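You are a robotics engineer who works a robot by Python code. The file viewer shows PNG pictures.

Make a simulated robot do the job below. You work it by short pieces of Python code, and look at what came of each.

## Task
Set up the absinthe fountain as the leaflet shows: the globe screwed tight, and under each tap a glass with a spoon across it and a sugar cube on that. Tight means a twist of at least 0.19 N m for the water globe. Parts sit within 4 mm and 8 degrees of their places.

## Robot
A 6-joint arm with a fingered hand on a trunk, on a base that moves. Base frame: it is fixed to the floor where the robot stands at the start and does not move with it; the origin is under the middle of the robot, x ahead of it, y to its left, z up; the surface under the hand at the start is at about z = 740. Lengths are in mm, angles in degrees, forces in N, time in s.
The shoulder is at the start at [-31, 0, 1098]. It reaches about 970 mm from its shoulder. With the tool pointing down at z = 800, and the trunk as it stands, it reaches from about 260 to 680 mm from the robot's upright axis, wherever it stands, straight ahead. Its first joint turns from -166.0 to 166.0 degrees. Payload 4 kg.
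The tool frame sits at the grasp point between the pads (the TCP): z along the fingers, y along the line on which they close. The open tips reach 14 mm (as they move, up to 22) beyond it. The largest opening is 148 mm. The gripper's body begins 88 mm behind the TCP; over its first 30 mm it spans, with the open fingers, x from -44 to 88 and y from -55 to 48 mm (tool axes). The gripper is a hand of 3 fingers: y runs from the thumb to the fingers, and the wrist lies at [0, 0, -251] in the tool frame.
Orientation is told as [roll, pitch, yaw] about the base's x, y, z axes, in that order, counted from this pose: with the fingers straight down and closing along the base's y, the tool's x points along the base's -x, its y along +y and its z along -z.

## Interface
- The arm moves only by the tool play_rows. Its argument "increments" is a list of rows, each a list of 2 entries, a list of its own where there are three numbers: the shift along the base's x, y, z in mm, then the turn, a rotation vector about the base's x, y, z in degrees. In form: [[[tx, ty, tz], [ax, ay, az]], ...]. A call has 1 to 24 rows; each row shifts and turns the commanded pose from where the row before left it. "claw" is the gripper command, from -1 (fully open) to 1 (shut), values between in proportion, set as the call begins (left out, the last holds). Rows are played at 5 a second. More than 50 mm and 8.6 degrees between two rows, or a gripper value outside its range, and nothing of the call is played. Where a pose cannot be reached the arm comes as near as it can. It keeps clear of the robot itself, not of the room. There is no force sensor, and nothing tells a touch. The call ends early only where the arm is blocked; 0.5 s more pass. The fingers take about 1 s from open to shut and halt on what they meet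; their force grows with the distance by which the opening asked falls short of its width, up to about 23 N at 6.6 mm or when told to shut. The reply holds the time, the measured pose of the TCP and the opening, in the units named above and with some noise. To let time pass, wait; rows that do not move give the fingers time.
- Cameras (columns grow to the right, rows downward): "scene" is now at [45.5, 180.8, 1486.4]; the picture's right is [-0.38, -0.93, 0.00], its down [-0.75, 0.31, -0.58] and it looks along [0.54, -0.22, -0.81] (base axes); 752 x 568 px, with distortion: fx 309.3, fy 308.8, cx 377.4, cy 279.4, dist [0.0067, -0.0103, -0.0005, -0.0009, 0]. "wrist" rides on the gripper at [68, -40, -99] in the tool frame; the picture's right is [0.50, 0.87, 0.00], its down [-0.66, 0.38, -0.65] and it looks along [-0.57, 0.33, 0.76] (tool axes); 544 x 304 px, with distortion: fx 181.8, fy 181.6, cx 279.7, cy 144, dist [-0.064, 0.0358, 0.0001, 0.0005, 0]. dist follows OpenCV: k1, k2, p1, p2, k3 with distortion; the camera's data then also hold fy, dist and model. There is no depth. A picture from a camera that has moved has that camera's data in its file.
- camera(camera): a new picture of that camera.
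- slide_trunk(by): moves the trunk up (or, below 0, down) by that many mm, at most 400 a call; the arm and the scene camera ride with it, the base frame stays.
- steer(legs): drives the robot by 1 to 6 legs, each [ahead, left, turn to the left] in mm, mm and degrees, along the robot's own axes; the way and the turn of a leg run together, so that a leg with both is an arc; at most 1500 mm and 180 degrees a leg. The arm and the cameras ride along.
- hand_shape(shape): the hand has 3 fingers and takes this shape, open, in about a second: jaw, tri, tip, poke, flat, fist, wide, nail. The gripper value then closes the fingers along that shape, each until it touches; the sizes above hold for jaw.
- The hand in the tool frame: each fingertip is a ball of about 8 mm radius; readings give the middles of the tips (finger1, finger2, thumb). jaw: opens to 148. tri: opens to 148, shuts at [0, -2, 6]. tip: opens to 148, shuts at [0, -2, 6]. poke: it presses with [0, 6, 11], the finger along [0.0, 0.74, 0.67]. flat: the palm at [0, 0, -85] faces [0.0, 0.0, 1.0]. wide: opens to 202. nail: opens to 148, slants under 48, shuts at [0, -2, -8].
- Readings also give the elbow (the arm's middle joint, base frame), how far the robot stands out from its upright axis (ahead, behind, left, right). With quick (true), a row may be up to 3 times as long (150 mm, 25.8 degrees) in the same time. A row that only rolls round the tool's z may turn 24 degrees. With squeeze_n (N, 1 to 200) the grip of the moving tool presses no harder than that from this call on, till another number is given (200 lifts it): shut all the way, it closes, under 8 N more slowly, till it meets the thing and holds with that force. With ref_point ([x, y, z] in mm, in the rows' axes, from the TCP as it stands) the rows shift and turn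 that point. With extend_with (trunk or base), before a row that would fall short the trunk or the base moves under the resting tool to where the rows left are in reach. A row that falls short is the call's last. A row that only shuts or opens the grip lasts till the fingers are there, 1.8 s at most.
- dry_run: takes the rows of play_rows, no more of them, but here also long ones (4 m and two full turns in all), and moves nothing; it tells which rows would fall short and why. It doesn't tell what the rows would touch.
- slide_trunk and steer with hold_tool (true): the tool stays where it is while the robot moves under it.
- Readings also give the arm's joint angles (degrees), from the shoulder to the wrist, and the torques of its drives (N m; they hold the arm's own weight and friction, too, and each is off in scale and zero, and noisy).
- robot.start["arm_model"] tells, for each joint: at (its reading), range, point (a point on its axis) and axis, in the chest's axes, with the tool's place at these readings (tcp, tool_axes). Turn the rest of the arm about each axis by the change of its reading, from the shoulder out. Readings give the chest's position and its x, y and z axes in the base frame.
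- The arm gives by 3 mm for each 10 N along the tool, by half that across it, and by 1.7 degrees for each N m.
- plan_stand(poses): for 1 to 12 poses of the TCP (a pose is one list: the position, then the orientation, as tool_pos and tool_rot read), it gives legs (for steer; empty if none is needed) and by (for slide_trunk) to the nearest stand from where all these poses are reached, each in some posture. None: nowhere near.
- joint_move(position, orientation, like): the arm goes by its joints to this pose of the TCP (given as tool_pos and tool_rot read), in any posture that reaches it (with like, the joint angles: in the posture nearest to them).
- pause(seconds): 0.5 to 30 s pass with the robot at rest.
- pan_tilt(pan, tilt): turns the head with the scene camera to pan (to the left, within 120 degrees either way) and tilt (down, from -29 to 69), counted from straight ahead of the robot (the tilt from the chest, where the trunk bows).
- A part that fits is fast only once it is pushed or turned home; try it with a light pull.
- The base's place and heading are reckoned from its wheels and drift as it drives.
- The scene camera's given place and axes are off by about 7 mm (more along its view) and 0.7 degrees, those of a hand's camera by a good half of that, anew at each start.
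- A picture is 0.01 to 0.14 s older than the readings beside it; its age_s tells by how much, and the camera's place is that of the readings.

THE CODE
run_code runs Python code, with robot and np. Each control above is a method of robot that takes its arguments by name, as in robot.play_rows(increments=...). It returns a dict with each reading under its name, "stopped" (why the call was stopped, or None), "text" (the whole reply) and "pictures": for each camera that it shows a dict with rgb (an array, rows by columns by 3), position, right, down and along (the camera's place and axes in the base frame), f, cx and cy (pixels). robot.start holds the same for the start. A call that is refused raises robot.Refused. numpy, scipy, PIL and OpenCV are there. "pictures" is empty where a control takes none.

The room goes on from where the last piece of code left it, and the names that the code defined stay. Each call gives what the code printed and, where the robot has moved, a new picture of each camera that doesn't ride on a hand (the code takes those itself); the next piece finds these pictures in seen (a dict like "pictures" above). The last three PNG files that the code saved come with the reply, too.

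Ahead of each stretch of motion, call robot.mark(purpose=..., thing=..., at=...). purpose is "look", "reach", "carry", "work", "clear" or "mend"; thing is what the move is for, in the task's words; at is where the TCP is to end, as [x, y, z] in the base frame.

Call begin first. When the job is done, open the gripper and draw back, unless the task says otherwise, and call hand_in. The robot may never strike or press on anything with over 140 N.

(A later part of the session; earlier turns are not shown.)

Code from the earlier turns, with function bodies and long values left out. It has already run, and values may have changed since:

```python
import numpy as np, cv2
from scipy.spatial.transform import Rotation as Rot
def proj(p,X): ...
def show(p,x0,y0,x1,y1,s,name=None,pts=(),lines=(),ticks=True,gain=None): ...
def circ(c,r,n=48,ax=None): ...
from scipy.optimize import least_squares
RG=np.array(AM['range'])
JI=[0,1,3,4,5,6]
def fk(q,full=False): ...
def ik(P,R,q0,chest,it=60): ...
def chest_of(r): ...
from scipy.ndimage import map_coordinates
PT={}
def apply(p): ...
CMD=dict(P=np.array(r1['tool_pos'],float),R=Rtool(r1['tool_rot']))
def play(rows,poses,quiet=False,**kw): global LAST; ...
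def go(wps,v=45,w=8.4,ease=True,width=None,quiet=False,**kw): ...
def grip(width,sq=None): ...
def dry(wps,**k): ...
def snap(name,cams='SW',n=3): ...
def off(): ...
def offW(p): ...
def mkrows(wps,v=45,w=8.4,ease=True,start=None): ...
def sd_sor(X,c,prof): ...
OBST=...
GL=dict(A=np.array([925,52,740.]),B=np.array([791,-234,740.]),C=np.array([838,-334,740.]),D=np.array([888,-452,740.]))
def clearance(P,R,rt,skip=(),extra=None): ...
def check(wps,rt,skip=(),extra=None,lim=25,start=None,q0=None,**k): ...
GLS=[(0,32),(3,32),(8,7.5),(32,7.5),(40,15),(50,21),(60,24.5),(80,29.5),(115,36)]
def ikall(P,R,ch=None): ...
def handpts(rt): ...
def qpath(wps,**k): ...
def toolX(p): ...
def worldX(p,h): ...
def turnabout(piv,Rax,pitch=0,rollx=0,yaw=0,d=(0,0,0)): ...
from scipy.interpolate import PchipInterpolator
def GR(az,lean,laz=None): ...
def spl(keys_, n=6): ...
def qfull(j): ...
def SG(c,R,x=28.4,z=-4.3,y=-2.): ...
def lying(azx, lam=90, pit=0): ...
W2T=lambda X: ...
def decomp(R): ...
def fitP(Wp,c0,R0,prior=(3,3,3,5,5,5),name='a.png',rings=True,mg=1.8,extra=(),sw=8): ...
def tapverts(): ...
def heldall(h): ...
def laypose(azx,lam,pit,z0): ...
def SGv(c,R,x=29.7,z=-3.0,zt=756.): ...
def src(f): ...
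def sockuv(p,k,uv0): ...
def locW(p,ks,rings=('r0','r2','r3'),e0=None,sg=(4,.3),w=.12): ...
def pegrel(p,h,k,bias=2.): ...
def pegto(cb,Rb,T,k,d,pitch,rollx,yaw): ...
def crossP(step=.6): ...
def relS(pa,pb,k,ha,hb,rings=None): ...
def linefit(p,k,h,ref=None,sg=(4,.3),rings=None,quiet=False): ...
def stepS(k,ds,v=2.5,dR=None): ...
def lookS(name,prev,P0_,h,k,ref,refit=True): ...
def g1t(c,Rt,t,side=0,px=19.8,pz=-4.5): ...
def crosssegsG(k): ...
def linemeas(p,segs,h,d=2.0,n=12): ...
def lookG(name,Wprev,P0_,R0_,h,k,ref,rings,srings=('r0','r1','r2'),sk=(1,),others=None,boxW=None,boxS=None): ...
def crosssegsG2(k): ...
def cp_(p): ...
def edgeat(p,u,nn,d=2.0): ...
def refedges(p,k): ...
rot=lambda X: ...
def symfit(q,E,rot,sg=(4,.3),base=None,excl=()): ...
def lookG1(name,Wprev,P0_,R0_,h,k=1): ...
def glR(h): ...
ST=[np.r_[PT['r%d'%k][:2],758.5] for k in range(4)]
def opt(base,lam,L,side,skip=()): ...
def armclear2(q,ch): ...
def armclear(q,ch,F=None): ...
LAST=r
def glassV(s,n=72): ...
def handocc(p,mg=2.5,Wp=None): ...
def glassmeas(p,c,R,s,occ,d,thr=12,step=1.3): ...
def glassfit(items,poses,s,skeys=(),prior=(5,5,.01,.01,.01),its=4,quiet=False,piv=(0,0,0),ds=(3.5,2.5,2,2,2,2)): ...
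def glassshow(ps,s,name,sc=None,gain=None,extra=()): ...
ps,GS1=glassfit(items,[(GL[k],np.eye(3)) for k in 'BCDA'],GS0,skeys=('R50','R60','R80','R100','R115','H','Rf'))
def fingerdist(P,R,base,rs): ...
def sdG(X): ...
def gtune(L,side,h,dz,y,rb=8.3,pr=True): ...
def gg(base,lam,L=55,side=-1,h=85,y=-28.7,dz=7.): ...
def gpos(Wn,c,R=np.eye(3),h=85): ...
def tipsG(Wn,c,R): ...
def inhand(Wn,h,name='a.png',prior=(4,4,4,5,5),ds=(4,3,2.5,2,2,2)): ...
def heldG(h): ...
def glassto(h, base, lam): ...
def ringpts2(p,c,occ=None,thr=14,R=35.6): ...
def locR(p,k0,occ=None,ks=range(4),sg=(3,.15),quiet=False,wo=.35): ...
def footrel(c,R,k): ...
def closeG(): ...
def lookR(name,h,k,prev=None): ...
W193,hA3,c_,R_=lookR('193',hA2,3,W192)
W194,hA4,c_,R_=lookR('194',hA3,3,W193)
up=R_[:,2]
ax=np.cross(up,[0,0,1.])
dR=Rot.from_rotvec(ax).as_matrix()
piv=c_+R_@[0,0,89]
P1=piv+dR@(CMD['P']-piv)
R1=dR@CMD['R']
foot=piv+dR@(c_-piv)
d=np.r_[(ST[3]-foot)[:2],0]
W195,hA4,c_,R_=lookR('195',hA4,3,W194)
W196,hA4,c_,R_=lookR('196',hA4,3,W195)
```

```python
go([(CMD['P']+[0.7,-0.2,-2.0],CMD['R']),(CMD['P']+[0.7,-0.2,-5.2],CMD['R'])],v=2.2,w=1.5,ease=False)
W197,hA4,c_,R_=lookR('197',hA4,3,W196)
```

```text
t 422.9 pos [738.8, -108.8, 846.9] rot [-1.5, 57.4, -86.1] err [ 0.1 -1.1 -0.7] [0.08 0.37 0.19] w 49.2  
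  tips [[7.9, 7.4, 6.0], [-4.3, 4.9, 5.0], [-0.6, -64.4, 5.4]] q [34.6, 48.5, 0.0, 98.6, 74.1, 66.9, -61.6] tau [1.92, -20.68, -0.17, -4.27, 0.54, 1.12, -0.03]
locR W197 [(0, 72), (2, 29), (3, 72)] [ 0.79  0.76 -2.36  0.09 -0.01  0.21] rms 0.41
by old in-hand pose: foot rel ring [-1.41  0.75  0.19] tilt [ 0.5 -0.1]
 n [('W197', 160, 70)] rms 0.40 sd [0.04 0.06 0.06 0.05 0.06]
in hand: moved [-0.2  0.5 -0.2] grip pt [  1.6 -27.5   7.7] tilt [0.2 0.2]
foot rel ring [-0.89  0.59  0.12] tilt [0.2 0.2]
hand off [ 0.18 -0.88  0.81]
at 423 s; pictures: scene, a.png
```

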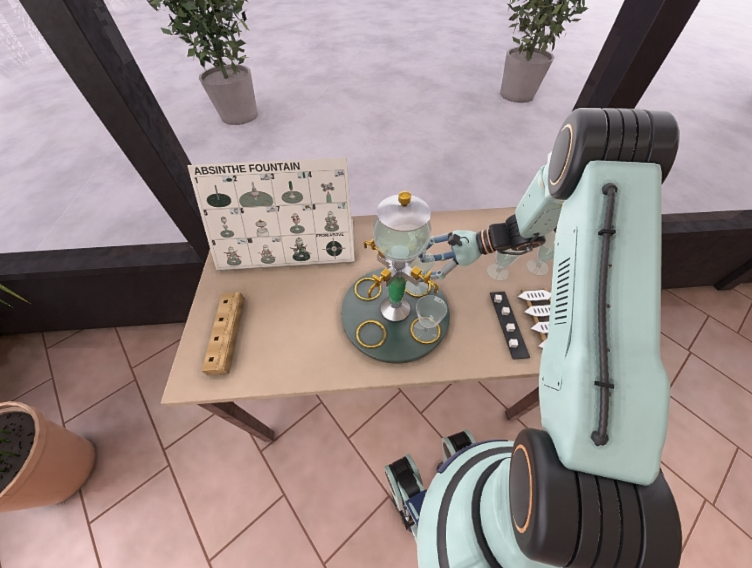

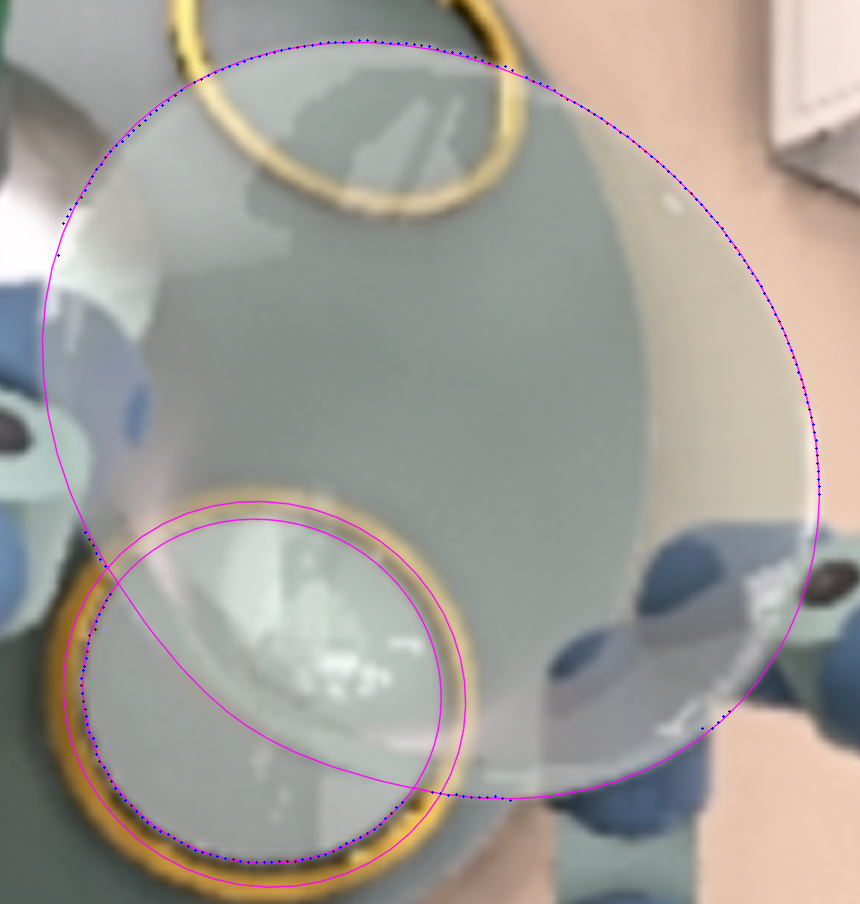

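```python
Pret=CMD['P']-CMD['R'][:,2]*66
robot.mark(purpose='clear',thing='glass',at=Pret.round(0).tolist())
grip(138)
Wn=snap('198','W');oW=handocc(Wn,2);Wn['ex']=W197['ex'].copy();apply(Wn);locR(Wn,3,oW)
ps,_=glassfit([(Wn,0,handocc(Wn))],[(ST[3].copy(),np.eye(3))],GS1,prior=(3,3,3,3,3),piv=(0,0,0),ds=(3,2.5,2,1.6))
footrel(*ps[0],3);glassshow(ps,GS1,'a.png',extra=[circ(PT['r3'],35.6)],sc=4)
print(OBST.keys()); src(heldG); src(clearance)
```

```text
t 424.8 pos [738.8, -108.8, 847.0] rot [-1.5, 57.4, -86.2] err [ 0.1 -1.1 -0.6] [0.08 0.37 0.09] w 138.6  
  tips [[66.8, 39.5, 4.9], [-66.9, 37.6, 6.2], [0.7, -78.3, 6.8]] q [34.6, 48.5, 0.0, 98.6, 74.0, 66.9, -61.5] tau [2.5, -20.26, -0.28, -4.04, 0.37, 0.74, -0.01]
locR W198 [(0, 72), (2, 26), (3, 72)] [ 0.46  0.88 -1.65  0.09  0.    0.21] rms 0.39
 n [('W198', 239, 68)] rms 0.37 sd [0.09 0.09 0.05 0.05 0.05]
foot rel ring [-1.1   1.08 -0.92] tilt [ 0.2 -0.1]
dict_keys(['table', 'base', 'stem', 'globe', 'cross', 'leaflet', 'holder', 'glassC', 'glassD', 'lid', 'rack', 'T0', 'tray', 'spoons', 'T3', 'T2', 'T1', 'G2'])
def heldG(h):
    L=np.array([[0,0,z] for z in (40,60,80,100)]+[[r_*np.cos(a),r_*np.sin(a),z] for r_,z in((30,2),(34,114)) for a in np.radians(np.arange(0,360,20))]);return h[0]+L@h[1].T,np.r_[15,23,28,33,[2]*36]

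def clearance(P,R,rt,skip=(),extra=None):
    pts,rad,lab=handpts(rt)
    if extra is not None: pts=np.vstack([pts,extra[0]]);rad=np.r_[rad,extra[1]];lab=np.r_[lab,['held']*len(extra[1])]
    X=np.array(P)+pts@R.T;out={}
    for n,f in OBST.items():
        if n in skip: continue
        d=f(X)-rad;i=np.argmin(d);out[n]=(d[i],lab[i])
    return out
at 425 s; pictures: scene, a.png
```

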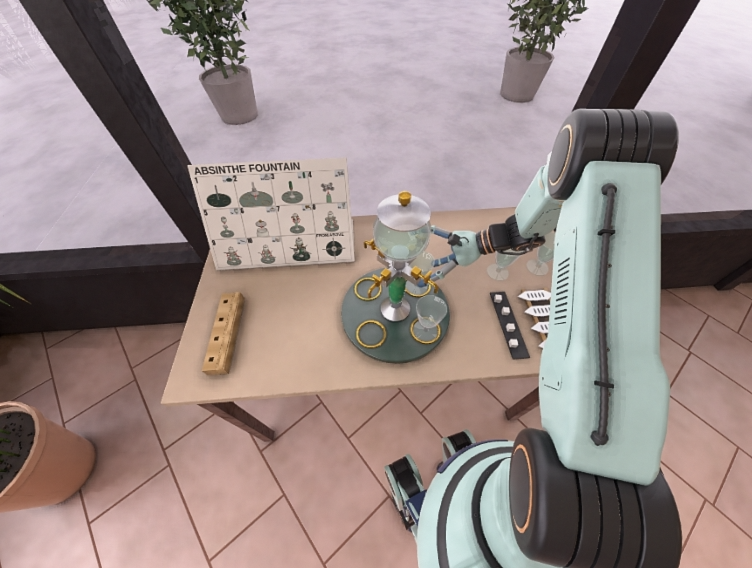

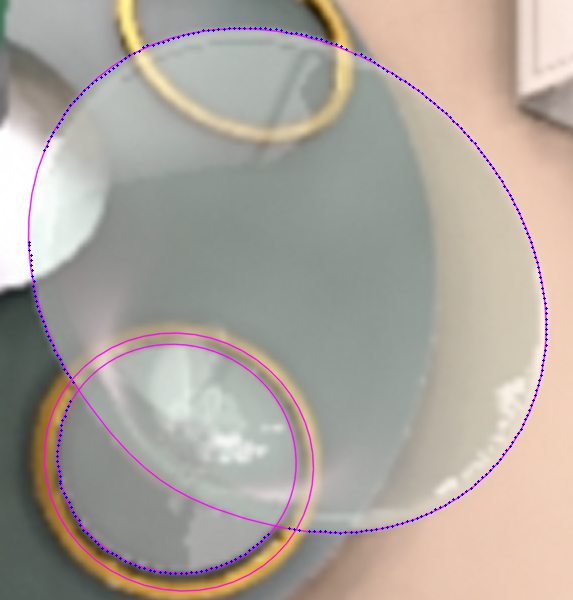

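```python
GC={2:ST[2].copy(),3:ST[3]+[-1.0,0.8,0]}
OBST['G3']=lambda X: sd_sor(X,GC[3],GLS)
print(GL)
ch=chest_of(LAST)
print(decomp(CMD['R']))
for nm,lams in (('C',(190,200,210,220,230)),('D',(180,190,200,210))):
  for lam in lams:
    b=np.r_[GL[nm][:2],740]
    P,R=gg(b,lam,55,1,89,-29.7,2)
    qs=ikall(P,R,ch)
    cl_=clearance(P,R,77,skip=('glass'+nm,))
    print(nm,lam,P.round(0),[np.round(q) for q in qs],{k:round(float(v[0])) for k,v in cl_.items() if v[0]<30})
for k in (0,1):
  for lam in (110,125,140,155,170):
    P,R=gg(ST[k],lam,55,1,89,-29.7,2)
    qs=ikall(P,R,ch)
    cl_=clearance(P,R,77)
    print(k,lam,P.round(0),[(np.round(q),round(armclear(qfull(q),ch))) for q in qs],{k:round(float(v[0])) for k,v in cl_.items() if v[0]<30})
```

```text
{'A': array([922.62,  58.34, 740.  ]), 'B': array([ 786.85, -232.08,  740.  ]), 'C': array([ 833.92, -331.92,  740.  ]), 'D': array([ 883.19, -449.66,  740.  ])}
(np.float64(184.72991876720945), np.float64(57.30063718668244), np.float64(275.26145616601326))
Traceback (most recent call last):
  File "code338", line 11, in <module>
    cl_=clearance(P,R,77,skip=('glass'+nm,))
  File "code60", line 43, in clearance
    d=f(X)-rad;i=np.argmin(d);out[n]=(d[i],lab[i])
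      ~^^^
  File "code60", line 34, in <lambda>
    holder=lambda X:sd_sor(X,GC,[(740,40),(753,40)]))
                    ~~~~~~^^^^^^^^^^^^^^^^^^^^^^^^^^
  File "code60", line 17, in sd_sor
    q=np.stack([X[:,2]-c[2],np.hypot(X[:,0]-c[0],X[:,1]-c[1])],1)
                ~~~~~~^~~~~
ValueError: operands could not be broadcast together with shapes (309,) (3,)
at 425 s; pictures: none, as the robot has not moved
```

```python
GPOS=GC
OBST['G3']=lambda X: sd_sor(X,GPOS[3],GLS)
import linecache,re
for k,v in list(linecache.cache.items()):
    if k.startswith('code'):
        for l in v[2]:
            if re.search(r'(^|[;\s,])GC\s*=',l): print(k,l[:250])
print([k for k in PT])
```

```text
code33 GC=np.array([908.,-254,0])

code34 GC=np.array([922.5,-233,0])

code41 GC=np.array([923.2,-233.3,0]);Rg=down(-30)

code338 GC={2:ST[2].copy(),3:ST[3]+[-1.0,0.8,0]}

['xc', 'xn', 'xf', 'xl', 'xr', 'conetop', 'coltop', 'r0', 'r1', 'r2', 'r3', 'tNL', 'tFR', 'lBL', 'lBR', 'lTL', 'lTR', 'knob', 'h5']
at 425 s; pictures: none, as the robot has not moved
```

```python
GC=np.array([923.2,-233.3,0])
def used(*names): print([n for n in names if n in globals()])
for nm,lams in (('C',(190,200,210,220,230)),('D',(180,190,200,210))):
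  for lam in lams:
    b=np.r_[GL[nm][:2],740]
    P,R=gg(b,lam,55,1,89,-29.7,2)
    qs=ikall(P,R,ch)
    cl_=clearance(P,R,77,skip=('glass'+nm,))
    print(nm,lam,P.round(0),[np.round(q) for q in qs],{k:round(float(v[0])) for k,v in cl_.items() if v[0]<30})
for k in (0,1):
  for lam in (110,125,140,155,170):
    P,R=gg(ST[k],lam,55,1,89,-29.7,2)
    qs=ikall(P,R,ch)
    cl_=clearance(P,R,77)
    print(k,lam,P.round(0),[(np.round(q),round(armclear(qfull(q),ch))) for q in qs],{k:round(float(v[0])) for k,v in cl_.items() if v[0]<30})
```

```text
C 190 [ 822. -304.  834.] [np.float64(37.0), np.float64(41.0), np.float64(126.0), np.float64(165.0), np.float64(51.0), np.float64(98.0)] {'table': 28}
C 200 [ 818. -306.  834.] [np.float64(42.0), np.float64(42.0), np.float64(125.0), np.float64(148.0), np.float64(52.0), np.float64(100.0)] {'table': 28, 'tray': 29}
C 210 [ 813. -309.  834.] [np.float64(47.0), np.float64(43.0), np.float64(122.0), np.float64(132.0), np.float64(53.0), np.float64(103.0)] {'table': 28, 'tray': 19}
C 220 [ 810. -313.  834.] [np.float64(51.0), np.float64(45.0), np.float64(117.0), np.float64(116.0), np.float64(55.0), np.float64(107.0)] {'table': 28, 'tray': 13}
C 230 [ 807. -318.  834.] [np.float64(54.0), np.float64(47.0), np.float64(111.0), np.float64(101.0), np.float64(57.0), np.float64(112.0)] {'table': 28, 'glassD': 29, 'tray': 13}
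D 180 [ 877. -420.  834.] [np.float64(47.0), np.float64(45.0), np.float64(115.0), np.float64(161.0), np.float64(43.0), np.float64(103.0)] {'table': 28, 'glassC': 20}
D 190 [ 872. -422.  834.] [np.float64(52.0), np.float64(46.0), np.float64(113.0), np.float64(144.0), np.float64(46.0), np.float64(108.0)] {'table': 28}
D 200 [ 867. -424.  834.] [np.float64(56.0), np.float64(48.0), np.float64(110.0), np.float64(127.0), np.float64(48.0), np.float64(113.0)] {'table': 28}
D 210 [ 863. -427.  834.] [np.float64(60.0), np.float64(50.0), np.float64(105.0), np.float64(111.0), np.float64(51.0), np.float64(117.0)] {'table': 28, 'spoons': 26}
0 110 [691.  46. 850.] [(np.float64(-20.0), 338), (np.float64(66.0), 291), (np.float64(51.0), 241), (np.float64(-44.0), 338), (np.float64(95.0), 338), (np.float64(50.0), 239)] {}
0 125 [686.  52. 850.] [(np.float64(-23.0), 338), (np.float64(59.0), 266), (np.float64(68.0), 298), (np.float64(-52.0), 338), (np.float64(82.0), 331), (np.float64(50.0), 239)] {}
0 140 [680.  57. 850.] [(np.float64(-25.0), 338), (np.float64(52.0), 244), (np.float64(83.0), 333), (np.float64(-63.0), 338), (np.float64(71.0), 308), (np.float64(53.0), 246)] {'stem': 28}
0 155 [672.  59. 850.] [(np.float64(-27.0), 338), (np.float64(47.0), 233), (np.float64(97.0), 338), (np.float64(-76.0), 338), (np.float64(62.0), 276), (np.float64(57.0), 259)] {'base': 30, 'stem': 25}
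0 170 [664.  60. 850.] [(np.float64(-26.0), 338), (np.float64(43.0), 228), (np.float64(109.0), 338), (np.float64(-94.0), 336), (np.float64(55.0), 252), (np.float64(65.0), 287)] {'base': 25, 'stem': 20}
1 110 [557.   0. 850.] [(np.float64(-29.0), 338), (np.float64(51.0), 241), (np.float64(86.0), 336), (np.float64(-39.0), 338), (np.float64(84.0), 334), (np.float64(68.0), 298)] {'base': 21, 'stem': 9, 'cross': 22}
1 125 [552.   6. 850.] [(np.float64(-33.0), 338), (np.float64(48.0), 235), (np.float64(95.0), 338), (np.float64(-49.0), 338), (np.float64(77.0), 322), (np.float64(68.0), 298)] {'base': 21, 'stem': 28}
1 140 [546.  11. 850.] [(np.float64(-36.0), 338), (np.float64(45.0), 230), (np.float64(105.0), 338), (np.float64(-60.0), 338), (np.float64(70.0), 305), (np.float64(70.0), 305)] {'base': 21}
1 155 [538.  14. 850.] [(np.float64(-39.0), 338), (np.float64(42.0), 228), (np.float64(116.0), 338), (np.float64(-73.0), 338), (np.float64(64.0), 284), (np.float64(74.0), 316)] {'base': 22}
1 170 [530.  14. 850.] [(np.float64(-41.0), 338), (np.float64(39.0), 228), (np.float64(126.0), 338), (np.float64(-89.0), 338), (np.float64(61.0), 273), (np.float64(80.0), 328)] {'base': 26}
at 425 s; pictures: none, as the robot has not moved
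```

```python
SIDE=1
bC=np.r_[GL['C'][:2]+[-3,1.5],740]
Pg,Rg=gg(bC,200,55,1,89,-29.7,2)
a0=decomp(CMD['R'])
wps=[(Pret,CMD['R'])]+spl([(Pret,)+tuple(a0),(np.array([752,-235,935.]),222,54,252),(Pg-Rg[:,2]*112+[0,0,6],278,55,208),(Pg-Rg[:,2]*75,290,55,200)])+[(Pg-Rg[:,2]*42,Rg)]
q=check(wps,77,lim=40)
print(dry(wps) if False else '')
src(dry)
```

```text
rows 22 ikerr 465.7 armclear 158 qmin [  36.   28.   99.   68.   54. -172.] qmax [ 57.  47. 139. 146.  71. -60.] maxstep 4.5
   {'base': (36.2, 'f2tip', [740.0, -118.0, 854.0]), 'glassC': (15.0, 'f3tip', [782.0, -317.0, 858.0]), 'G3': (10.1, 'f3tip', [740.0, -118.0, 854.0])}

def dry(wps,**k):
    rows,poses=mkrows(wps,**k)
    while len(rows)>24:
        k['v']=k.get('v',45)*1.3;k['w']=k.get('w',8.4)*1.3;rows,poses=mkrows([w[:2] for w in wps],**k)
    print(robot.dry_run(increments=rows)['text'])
at 425 s; pictures: none, as the robot has not moved
```

```python
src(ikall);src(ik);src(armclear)
for nm,lams in (('C',(100,110,120,130,140,150,160,170)),('D',(110,120,130,140,150,160))):
  for lam in lams:
    b=np.r_[GL[nm][:2],740]
    P,R=gg(b,lam,55,1,89,-29.7,2)
    q=ikall(P,R,ch)
    cl_=clearance(P,R,77,skip=('glass'+nm,'glassC'));c2=clearance(P-R[:,2]*60,R,77,skip=('glass'+nm,'glassC'))
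    print(nm,lam,P.round(0),None if q is None else (np.round(q),round(armclear(qfull(q),ch))),{k:round(float(v[0])) for k,v in cl_.items() if v[0]<40},{k:round(float(v[0])) for k,v in c2.items() if v[0]<40})
```

```text
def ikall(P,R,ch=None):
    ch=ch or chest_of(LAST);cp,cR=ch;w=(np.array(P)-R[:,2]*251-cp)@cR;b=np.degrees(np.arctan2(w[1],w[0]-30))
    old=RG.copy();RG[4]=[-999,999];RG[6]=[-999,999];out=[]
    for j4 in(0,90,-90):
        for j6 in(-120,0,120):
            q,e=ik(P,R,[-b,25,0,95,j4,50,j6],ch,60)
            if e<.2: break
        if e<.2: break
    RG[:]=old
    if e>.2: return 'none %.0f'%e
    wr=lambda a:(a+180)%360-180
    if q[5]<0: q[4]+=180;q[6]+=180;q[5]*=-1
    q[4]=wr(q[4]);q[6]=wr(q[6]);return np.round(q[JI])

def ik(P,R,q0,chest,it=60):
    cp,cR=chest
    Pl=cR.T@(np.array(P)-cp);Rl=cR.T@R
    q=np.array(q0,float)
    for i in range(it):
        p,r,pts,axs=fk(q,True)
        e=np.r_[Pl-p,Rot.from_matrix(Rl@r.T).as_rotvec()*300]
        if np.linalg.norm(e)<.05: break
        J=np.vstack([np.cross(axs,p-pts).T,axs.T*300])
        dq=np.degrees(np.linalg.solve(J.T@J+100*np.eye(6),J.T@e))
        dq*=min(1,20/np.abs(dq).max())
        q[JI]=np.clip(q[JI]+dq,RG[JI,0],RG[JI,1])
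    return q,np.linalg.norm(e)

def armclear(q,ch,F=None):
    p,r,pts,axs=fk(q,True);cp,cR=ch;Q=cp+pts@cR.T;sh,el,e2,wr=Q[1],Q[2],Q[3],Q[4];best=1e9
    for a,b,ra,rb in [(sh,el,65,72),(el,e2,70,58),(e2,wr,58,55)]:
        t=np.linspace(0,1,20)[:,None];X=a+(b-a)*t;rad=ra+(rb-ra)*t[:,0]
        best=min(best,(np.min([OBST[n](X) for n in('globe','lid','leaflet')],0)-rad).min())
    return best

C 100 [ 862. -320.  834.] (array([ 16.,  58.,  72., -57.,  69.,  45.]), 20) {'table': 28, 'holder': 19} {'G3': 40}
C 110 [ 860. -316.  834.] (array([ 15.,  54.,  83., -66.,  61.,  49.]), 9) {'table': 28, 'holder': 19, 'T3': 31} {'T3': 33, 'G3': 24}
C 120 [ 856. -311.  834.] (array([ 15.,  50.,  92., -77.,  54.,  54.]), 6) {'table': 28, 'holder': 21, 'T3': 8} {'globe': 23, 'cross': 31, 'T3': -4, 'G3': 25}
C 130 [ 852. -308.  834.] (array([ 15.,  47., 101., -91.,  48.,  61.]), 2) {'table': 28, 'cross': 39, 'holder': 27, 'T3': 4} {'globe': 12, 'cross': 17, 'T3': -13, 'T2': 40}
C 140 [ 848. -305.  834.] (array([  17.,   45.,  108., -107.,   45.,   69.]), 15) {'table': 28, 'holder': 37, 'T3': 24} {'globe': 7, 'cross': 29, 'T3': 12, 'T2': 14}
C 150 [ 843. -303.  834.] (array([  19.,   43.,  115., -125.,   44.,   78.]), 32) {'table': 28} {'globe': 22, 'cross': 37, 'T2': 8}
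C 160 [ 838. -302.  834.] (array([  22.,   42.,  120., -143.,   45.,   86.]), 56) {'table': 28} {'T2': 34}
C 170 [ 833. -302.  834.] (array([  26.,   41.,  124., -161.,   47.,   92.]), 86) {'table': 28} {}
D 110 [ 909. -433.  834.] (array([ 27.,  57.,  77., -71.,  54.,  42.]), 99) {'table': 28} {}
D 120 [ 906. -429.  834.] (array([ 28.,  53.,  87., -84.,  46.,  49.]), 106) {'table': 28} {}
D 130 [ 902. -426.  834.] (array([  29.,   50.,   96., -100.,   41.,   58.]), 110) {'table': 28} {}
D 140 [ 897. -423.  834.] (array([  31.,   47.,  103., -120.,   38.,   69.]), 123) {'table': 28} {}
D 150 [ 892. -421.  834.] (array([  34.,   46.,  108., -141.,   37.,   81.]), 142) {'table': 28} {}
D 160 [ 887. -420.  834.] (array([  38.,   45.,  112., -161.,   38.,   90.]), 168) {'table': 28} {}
at 425 s; pictures: none, as the robot has not moved
```

```python
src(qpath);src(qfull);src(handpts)
Pg,Rg=gg(bC,157,55,1,89,-29.7,2)
print(ikall(Pg,Rg),ikall(Pg-Rg[:,2]*42,Rg),ikall(Pret,CMD['R']))
wps=[(Pret,CMD['R'])]+spl([(Pret,)+tuple(a0),(np.array([770,-235,935.]),200,32,275),(np.array([800,-295,950.]),220,8,180),(np.array([795,-300,920.]),238,38,152),(Pg-Rg[:,2]*62,247,55,157)])+[(Pg-Rg[:,2]*42,Rg)]
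q=check(wps,77,lim=40)
```

```text
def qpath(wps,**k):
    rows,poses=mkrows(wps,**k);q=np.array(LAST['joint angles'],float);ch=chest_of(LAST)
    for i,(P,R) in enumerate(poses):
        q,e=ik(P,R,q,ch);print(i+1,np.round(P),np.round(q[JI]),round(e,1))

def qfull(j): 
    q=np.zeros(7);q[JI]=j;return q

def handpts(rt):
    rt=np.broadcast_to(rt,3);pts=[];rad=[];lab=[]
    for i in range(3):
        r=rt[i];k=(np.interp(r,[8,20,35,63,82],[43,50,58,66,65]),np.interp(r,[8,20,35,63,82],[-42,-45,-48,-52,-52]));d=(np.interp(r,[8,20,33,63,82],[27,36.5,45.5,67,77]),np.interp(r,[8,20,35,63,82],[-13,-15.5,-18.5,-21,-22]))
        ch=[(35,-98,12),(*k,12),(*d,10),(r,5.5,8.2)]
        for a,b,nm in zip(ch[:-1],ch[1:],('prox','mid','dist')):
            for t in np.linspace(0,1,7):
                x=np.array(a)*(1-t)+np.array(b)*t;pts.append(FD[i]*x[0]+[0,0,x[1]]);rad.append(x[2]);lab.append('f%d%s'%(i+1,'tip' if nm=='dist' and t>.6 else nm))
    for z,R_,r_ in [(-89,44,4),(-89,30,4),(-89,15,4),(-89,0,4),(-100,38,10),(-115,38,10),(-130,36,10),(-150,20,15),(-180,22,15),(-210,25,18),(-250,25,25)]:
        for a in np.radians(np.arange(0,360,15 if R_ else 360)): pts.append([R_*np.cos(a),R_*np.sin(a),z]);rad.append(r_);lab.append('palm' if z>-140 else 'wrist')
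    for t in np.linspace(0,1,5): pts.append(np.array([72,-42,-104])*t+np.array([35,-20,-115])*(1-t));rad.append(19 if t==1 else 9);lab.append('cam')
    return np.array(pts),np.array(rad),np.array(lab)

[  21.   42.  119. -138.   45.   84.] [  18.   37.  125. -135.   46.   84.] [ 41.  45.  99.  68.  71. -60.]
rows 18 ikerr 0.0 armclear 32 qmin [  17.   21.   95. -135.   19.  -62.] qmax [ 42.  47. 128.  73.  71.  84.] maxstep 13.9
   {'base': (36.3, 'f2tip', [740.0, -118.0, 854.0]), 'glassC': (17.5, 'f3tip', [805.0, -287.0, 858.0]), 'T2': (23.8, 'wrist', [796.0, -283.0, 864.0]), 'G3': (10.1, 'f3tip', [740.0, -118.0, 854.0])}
at 425 s; pictures: none, as the robot has not moved
```

```python
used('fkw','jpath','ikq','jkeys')
def fkw(j,ch=None):
    cp,cR=ch or chest_of(LAST);p,r,_,_=fk(qfull(j),True);return cp+cR@p,cR@r
def ikq(P,R,j0=None):
    j0=ikall(P,R) if j0 is None else j0
    q,e=ik(P,R,qfull(j0),chest_of(LAST));assert e<.5,e
    return q[JI]
def jpath(Q,n=8):
    Q=np.array(Q,float);d=np.linalg.norm(np.diff(Q,axis=0)*[3,3,3,1,1,1],axis=1);t=np.r_[0,np.cumsum(d**.8)]
    f=PchipInterpolator(t,Q);tt=np.concatenate([np.linspace(a,b,n+1)[1:] for a,b in zip(t[:-1],t[1:])]);return [fkw(x) for x in f(tt)]
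qa=ikq(Pret,CMD['R']);qe=ikq(Pg-Rg[:,2]*70,Rg)
print(qa,qe)
best=[]
for f_ in (0.5,):
  for dq in ([0,-8,0,0,0,0],[4,-10,0,0,5,0],[6,-8,-4,0,0,0],[8,-10,-4,0,8,0]):
    qm=qa*(1-f_)+qe*f_+dq
    P,R=fkw(qm);print(dq,P.round(0),np.round(decomp(R)))
    wps=[(Pret,CMD['R'])]+jpath([qa,qm,qe])+[(Pg-Rg[:,2]*42,Rg)]
    check(wps,77,lim=40)
```

```text
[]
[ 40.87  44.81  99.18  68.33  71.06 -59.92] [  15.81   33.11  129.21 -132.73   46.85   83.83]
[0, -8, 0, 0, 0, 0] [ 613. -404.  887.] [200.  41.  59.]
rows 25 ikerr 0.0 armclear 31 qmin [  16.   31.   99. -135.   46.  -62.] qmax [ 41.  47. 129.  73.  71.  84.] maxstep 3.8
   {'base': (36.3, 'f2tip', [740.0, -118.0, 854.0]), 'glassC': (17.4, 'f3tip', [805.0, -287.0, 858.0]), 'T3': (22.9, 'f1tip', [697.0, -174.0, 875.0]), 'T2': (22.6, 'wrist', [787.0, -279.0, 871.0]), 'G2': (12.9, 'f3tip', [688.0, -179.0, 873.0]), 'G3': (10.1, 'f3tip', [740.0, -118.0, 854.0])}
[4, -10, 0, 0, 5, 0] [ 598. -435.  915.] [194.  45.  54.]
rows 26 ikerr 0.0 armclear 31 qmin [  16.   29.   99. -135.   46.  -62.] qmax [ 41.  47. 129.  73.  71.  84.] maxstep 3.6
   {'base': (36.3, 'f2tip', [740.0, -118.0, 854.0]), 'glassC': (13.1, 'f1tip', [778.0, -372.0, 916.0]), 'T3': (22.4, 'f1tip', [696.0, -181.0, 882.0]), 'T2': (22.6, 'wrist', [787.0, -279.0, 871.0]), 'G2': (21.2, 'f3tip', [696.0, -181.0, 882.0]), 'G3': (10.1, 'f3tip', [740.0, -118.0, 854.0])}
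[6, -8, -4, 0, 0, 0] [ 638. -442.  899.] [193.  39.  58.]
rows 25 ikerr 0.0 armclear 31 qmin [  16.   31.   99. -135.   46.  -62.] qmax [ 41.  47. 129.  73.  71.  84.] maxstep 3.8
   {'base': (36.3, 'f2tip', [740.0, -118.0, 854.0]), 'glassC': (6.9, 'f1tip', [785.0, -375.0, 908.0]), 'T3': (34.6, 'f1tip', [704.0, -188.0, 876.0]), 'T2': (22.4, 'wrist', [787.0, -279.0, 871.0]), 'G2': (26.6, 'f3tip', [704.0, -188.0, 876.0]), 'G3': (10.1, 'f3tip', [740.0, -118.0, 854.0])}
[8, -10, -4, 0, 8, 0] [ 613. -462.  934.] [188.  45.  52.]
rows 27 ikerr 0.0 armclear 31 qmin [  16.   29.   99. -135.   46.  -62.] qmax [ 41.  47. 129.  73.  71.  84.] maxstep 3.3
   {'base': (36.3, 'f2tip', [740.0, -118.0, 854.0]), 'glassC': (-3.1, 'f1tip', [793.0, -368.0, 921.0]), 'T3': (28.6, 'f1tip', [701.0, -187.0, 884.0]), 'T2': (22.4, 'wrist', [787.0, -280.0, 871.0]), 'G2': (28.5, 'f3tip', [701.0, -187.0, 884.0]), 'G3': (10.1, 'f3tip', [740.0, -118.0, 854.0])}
at 425 s; pictures: none, as the robot has not moved
```

```python
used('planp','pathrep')
import time
from scipy.sparse import lil_matrix
def planp(Q0_,rt,N=14,mg=30,extra=None,skip=(),up=None,wup=.15,am=35,wj=1.,nfev=40,j2min=-8,mgs={}):
    Q0_=np.array(Q0_,float);d=np.linalg.norm(np.diff(Q0_,axis=0)*[3,3,3,1,1,1],axis=1);t=np.r_[0,np.cumsum(d)]
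    Q=PchipInterpolator(t,Q0_)(np.linspace(0,t[-1],N+2));ch=chest_of(LAST)
    pts,rad,lab=handpts(rt);pts,rad=pts[::2],rad[::2];p2,r2,l2=handpts(rt);m=np.array(['tip' in l or l=='cam' for l in l2]);pts=np.vstack([pts,p2[m]]);rad=np.r_[rad,r2[m]]
    if extra is not None: pts=np.vstack([pts,extra[0]]);rad=np.r_[rad,extra[1]]
    names=[n for n in OBST if n not in skip];MG=np.array([mgs.get(n,mg) for n in names]+[am],float);cache={}
    def ev(j):
        k=j.tobytes()
        if k not in cache:
            P,R=fkw(j,ch);X=P+pts@R.T;dd=np.array([(OBST[n](X)-rad).min() for n in names]+[armclear(qfull(j),ch)])
            ft=np.r_[P/45,R.ravel()*57.3/8.4/1.41*.8,j/np.array([8,8,10,16,16,22])*wj]
            cache[k]=(ft,dd,(R@up)[:2]*57.3*wup if up is not None else np.zeros(2))
        return cache[k]
    d0,d1=ev(Q[0])[1],ev(Q[-1])[1]
    M=np.array([np.minimum(MG,np.minimum(d0+8*i,d1+8*(N+1-i))) for i in range(1,N+1)])
    lo=RG[JI,0]+5;hi=RG[JI,1]-4;lo[1]=j2min
    def f(x):
        Qx=np.vstack([Q[0],x.reshape(N,6),Q[-1]]);E=[ev(j) for j in Qx];Ft=np.array([e[0] for e in E]);r=[]
        for i in range(1,N+1):
            r.append(np.r_[(Ft[i]-Ft[i-1])*.6,(Ft[i+1]-Ft[i])*.6*(i==N),(Ft[i+1]-2*Ft[i]+Ft[i-1])*1.5,np.maximum(0,M[i-1]-E[i][1])*.4,E[i][2],np.maximum(0,lo-Qx[i])+np.maximum(0,Qx[i]-hi)])
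        return np.concatenate(r)
    x0=Q[1:-1].ravel();m_=len(f(x0))//N;S=lil_matrix((m_*N,6*N),dtype=int)
    for i in range(N): S[i*m_:(i+1)*m_,max(0,i-1)*6:min(N,i+2)*6]=1
    s=least_squares(f,x0,jac_sparsity=S,diff_step=None,max_nfev=nfev,x_scale=5.,tr_solver='lsmr',ftol=1e-4)
    Q=np.vstack([Q[0],s.x.reshape(N,6),Q[-1]]);planp.cost=s.cost;return Q
def pathrep(Q,k=2):
    for j in list(Q[:-1:k])+[Q[-1]]: P,R=fkw(j);print(P.round(0),np.round(decomp(R)),j.round(0))
def qwps(Q,n=3):
    f=CubicSpline(np.arange(len(Q)),Q,bc_type='natural');return [fkw(x) for x in f(np.arange(1,(len(Q)-1)*n+1)/n)]
from scipy.interpolate import CubicSpline
t0=time.time()
qm=ikq(np.array([800,-295,950.]),GR(220,8,180))
Qp=planp([qa,qm,qe],77,N=14,mg=32);print(time.time()-t0,planp.cost);pathrep(Qp,1)
wps=[(Pret,CMD['R'])]+qwps(Qp)+[(Pg-Rg[:,2]*42,Rg)]
q=check(wps,77,lim=40)
```

```text
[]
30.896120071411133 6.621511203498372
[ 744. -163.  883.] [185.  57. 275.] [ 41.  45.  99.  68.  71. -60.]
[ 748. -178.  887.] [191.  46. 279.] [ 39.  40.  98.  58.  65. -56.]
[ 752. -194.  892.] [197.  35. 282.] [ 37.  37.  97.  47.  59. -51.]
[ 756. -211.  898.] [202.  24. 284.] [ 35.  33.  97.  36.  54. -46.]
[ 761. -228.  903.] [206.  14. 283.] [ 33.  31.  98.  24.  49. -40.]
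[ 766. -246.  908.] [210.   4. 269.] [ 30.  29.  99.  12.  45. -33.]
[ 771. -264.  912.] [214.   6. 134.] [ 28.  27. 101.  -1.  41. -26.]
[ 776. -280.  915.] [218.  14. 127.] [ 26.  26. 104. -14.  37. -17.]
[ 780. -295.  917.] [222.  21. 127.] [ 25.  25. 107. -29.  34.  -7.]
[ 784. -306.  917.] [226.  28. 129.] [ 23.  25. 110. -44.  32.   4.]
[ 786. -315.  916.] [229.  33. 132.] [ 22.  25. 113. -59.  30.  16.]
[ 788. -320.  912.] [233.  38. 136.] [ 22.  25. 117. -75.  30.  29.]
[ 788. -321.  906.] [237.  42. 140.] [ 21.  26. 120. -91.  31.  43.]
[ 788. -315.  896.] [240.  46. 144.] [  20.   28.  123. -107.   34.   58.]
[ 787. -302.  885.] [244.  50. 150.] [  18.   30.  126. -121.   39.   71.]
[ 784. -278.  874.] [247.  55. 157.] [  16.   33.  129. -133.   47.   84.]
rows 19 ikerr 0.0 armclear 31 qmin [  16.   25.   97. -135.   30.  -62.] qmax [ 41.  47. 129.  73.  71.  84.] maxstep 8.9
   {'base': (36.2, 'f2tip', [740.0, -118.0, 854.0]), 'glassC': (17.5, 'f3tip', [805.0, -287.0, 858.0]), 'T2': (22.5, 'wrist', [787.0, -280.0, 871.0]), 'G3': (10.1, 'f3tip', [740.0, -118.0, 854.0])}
at 425 s; pictures: none, as the robot has not moved
```

```python
dry(wps,w=7.5)
go([(CMD['P']-CMD['R'][:,2]*40,CMD['R'])],v=22,ease=False) if False else None
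robot.mark(purpose='reach',thing='glass',at=Pg.round(0).tolist())
go(wps,w=7.5,v=36)
ONPLATE=False;ONLYBEIGE=True
W199=snap('199','W')
ps,_=glassfit([(W199,0,handocc(W199))],[(bC.copy(),np.eye(3))],GS1,prior=(5,5,1,.01,.01),ds=(5,3.5,2.5,2))
print(ps[0][0],bC,offW(W199));gpos(W199,ps[0][0],h=89);glassshow(ps,GS1,'a.png',sc=4)
```

```text
every row is in reach
fingertips at the last pose, as now bent (base frame): [[790.0, -239.0, 799.0], [861.0, -270.0, 909.0], [780.0, -362.0, 854.0]]
t 429.7 pos [807.8, -289.5, 857.2] rot [-0.3, -54.8, -23.1] err [ 3.  -2.4 -0.5] [-0.07  0.26 -0.33] w 137.5  
  tips [[66.8, 39.5, 4.9], [-66.9, 37.6, 6.2], [0.0, -76.9, 6.7]] q [18.2, 36.9, 0.0, 124.4, -134.2, 45.4, 83.1] tau [0.99, -17.48, -0.53, -3.1, -0.19, 0.8, -0.13]
 n [('W199', 73, 51)] rms 0.64 sd [0.44 0.14 0.31 0.01 0.01]
[ 826.52 -327.66  745.39] [ 830.92 -330.42  740.  ] [ 3.22 -2.07 -0.72]
axis point in tool [ -0.1 -27.9  39.4] (want [0,-28.7,13])
at 430 s; pictures: scene, a.png
```

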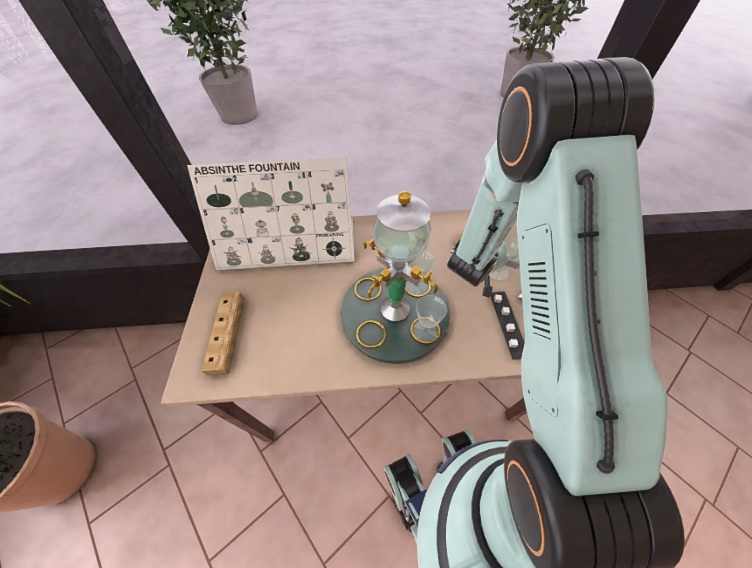

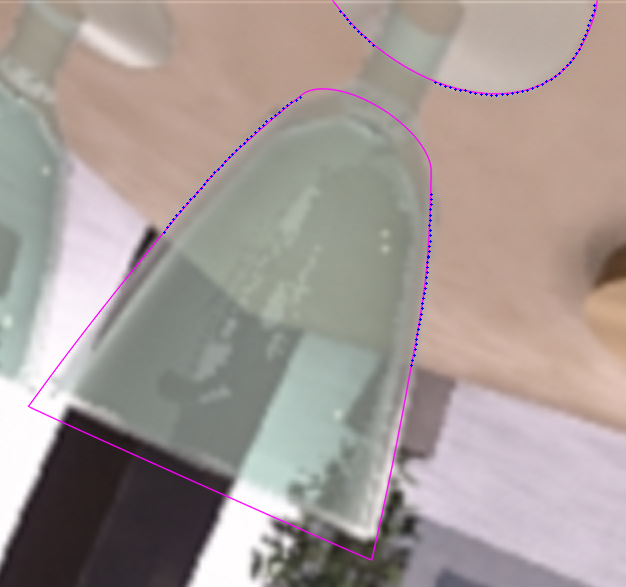

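```python
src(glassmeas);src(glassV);print(GS1,GLS)
ps,_=glassfit([(W199,0,handocc(W199))],[(bC.copy(),np.eye(3))],GS1,prior=(5,5,.01,.01,.01),ds=(5,3.5,2.5,2))
print(ps[0][0]);glassshow(ps,GS1,'a.png',sc=5)
show(W199,0,0,544,304,2.5,'b.png')
```

```text
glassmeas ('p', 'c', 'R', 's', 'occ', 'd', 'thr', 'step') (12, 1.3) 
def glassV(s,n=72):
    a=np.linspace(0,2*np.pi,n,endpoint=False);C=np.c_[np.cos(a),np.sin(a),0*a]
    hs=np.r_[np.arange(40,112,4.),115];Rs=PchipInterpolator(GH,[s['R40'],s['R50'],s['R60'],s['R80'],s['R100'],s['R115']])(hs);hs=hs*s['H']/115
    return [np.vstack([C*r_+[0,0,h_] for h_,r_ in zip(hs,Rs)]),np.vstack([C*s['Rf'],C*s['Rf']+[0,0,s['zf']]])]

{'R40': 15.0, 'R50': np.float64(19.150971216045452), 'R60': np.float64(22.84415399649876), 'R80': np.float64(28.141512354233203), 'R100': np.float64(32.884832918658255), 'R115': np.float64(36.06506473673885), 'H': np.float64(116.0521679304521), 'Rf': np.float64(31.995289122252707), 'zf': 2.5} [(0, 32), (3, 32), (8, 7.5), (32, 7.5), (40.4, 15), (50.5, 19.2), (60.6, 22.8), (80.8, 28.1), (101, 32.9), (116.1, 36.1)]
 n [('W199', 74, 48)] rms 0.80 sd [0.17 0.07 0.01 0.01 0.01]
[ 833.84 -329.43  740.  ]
at 430 s; pictures: a.png, b.png
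```

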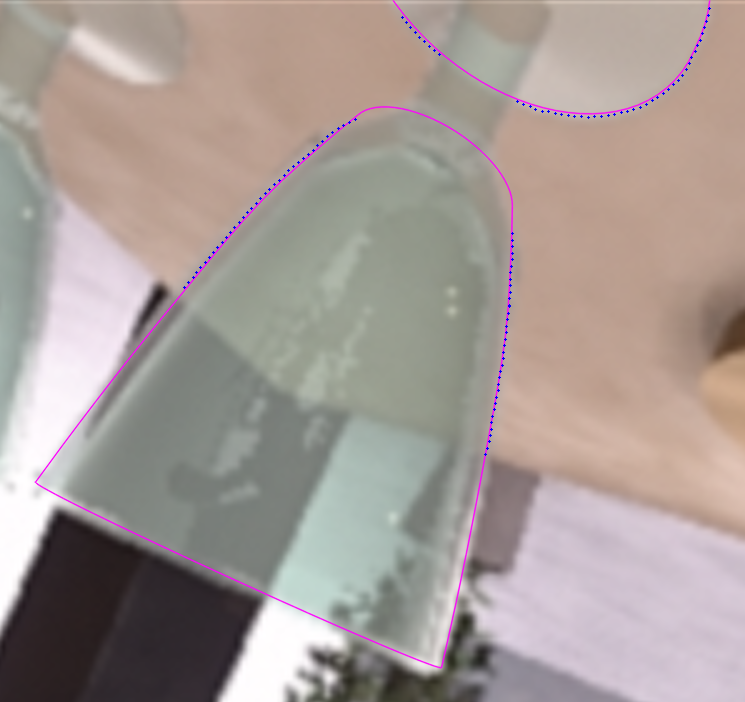

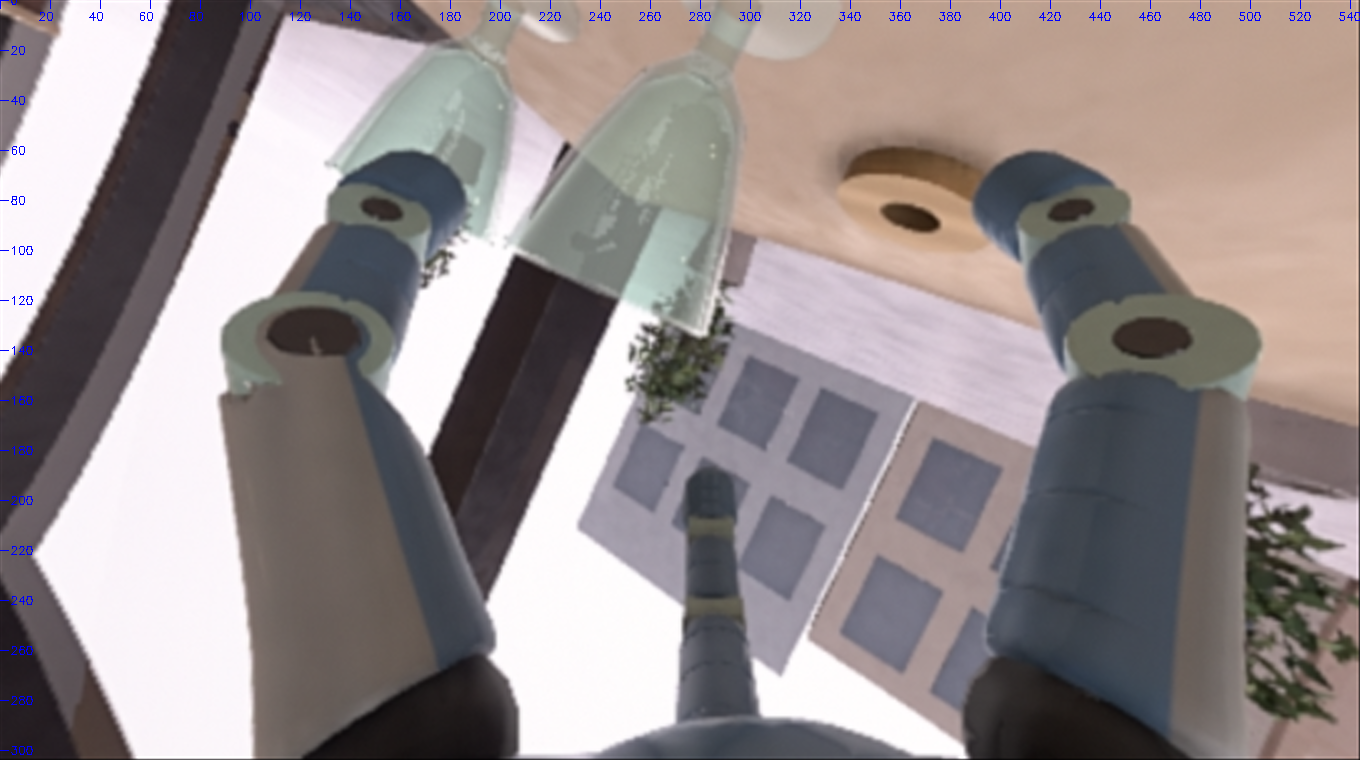

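```python
bC2=np.array([832.3,-329.0,740]);Pg,Rg=gg(bC2,157,55,1,89,-29.7,2)
o_=offW(W199)
wps=[(Pg-0.8*o_,Rg)];check(wps,77,lim=25)
go(wps,v=14)
W200=snap('200','W')
ps,_=glassfit([(W200,0,handocc(W200))],[(bC2.copy(),np.eye(3))],GS1,prior=(5,5,1,.01,.01),ds=(4,3,2.5,2))
print(ps[0][0],offW(W200));gpos(W200,ps[0][0],h=89);gpos(W200,bC2,h=89);glassshow(ps,GS1,'a.png',sc=5);show(W200,0,0,544,304,2.5,'b.png')
```

```text
rows 1 ikerr 0.0 armclear 38 qmin [  19.   38.  119. -137.   45.   84.] qmax [  20.   42.  124. -136.   46.   84.] maxstep 1.6
   {'glassC': (5.4, 'f3tip', [835.0, -297.0, 834.0])}
t 431.0 pos [837.0, -299.4, 833.0] rot [-0.4, -54.9, -23.0] err [ 1.7 -2.  -1.2] [-0.16  0.19 -0.32] w 137.5  
  tips [[66.8, 39.5, 4.9], [-66.9, 37.6, 6.2], [0.0, -76.9, 6.7]] q [20.5, 41.8, 0.0, 118.4, -136.2, 44.1, 82.9] tau [1.14, -18.73, -0.16, -2.77, -0.07, 0.92, -0.09]
 n [('W200', 49, 66)] rms 0.67 sd [0.29 0.08 0.2  0.01 0.01]
[ 827.06 -327.14  744.34] [ 1.04 -0.33 -1.  ]
axis point in tool [ -1.8 -30.7   2.5] (want [0,-28.7,13])
axis point in tool [ -1.5 -30.3   9.5] (want [0,-28.7,13])
at 431 s; pictures: scene, a.png, b.png
```

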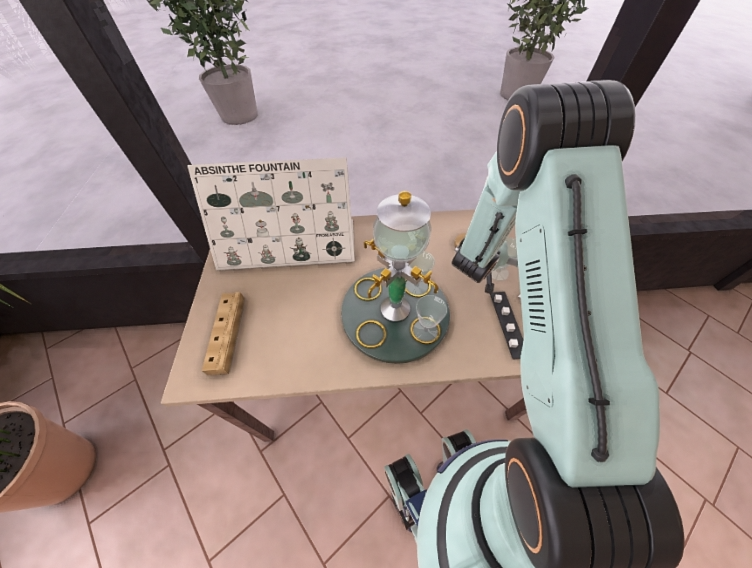

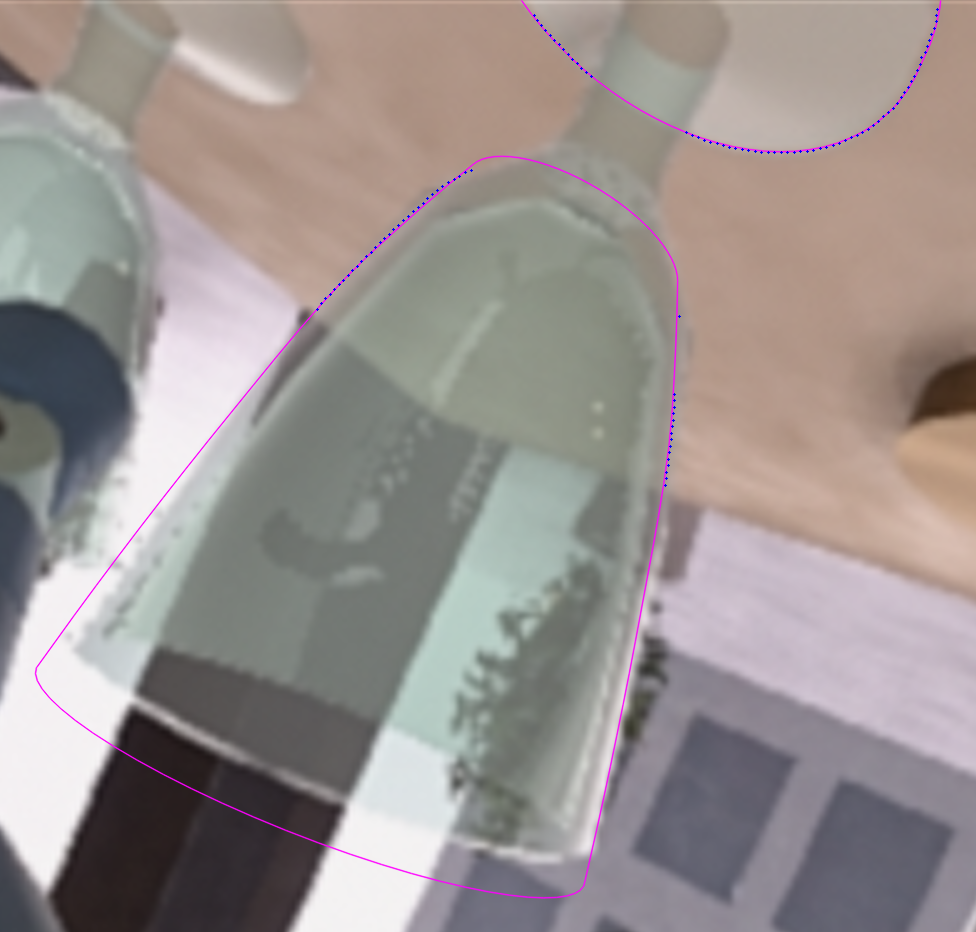

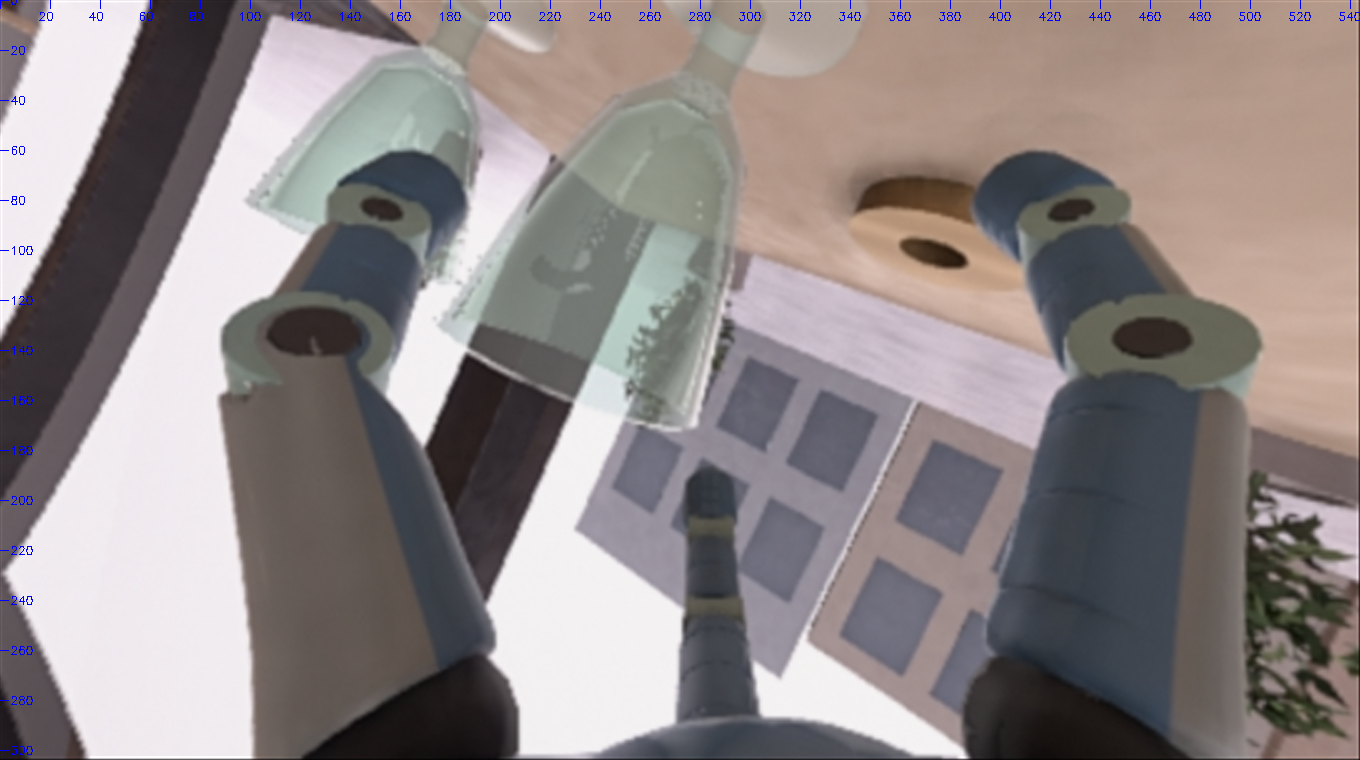

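```python
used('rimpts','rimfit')
def rimpts(p,c,R,occ,d=3.,r=35.3):
    a=np.radians(np.arange(0,360,2.));X=c+np.c_[r*np.cos(a),r*np.sin(a),0*a+116.]@R.T;u=proj(p,X);g=p['rgb'].astype(float).mean(2);out=[]
    cam=p['position'];cen=c+R@[0,0,116.]
    for i in range(len(a)):
        e=u[(i+1)%len(a)]-u[i-1];
        if np.linalg.norm(e)<1.2: continue
        n=np.array([e[1],-e[0]])/np.linalg.norm(e);s=np.linspace(-d,d,25);Pn=u[i]+s[:,None]*n
        if Pn.min()<1 or Pn[:,0].max()>g.shape[1]-2 or Pn[:,1].max()>g.shape[0]-2: continue
        ii=np.round(Pn*3).astype(int)
        if occ is not None and occ[ii[[0,12,24],1],ii[[0,12,24],0]].any(): continue
        v=map_coordinates(g,[Pn[:,1],Pn[:,0]],order=3);k=np.argmax(v)
        if 3<k<21 and v[k]-max(v[:3].mean(),v[-3:].mean())>18:
            w=np.clip(v-(v[k]-15),0,None);out.append((a[i],u[i]+n*(w@s/w.sum()),n))
    return out
oW=handocc(W200)
for c in (np.array([833.,-329,740.5]),):
    o=rimpts(W200,c,np.eye(3),oW,4);print(len(o),[round(np.degrees(x[0])) for x in o])
    show(W200,165,0,355,185,5,'a.png',lines=[circ(c+[0,0,116],36.1),circ(c+[0,0,2.5],32),circ(c+[0,0,60],22.8),circ(c+[0,0,80],28.1),circ(c+[0,0,20],7.5)])
```

```text
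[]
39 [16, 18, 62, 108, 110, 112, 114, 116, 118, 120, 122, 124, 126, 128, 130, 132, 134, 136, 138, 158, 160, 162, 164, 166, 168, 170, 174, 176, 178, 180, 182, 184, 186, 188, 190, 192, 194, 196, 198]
at 431 s; pictures: a.png
```

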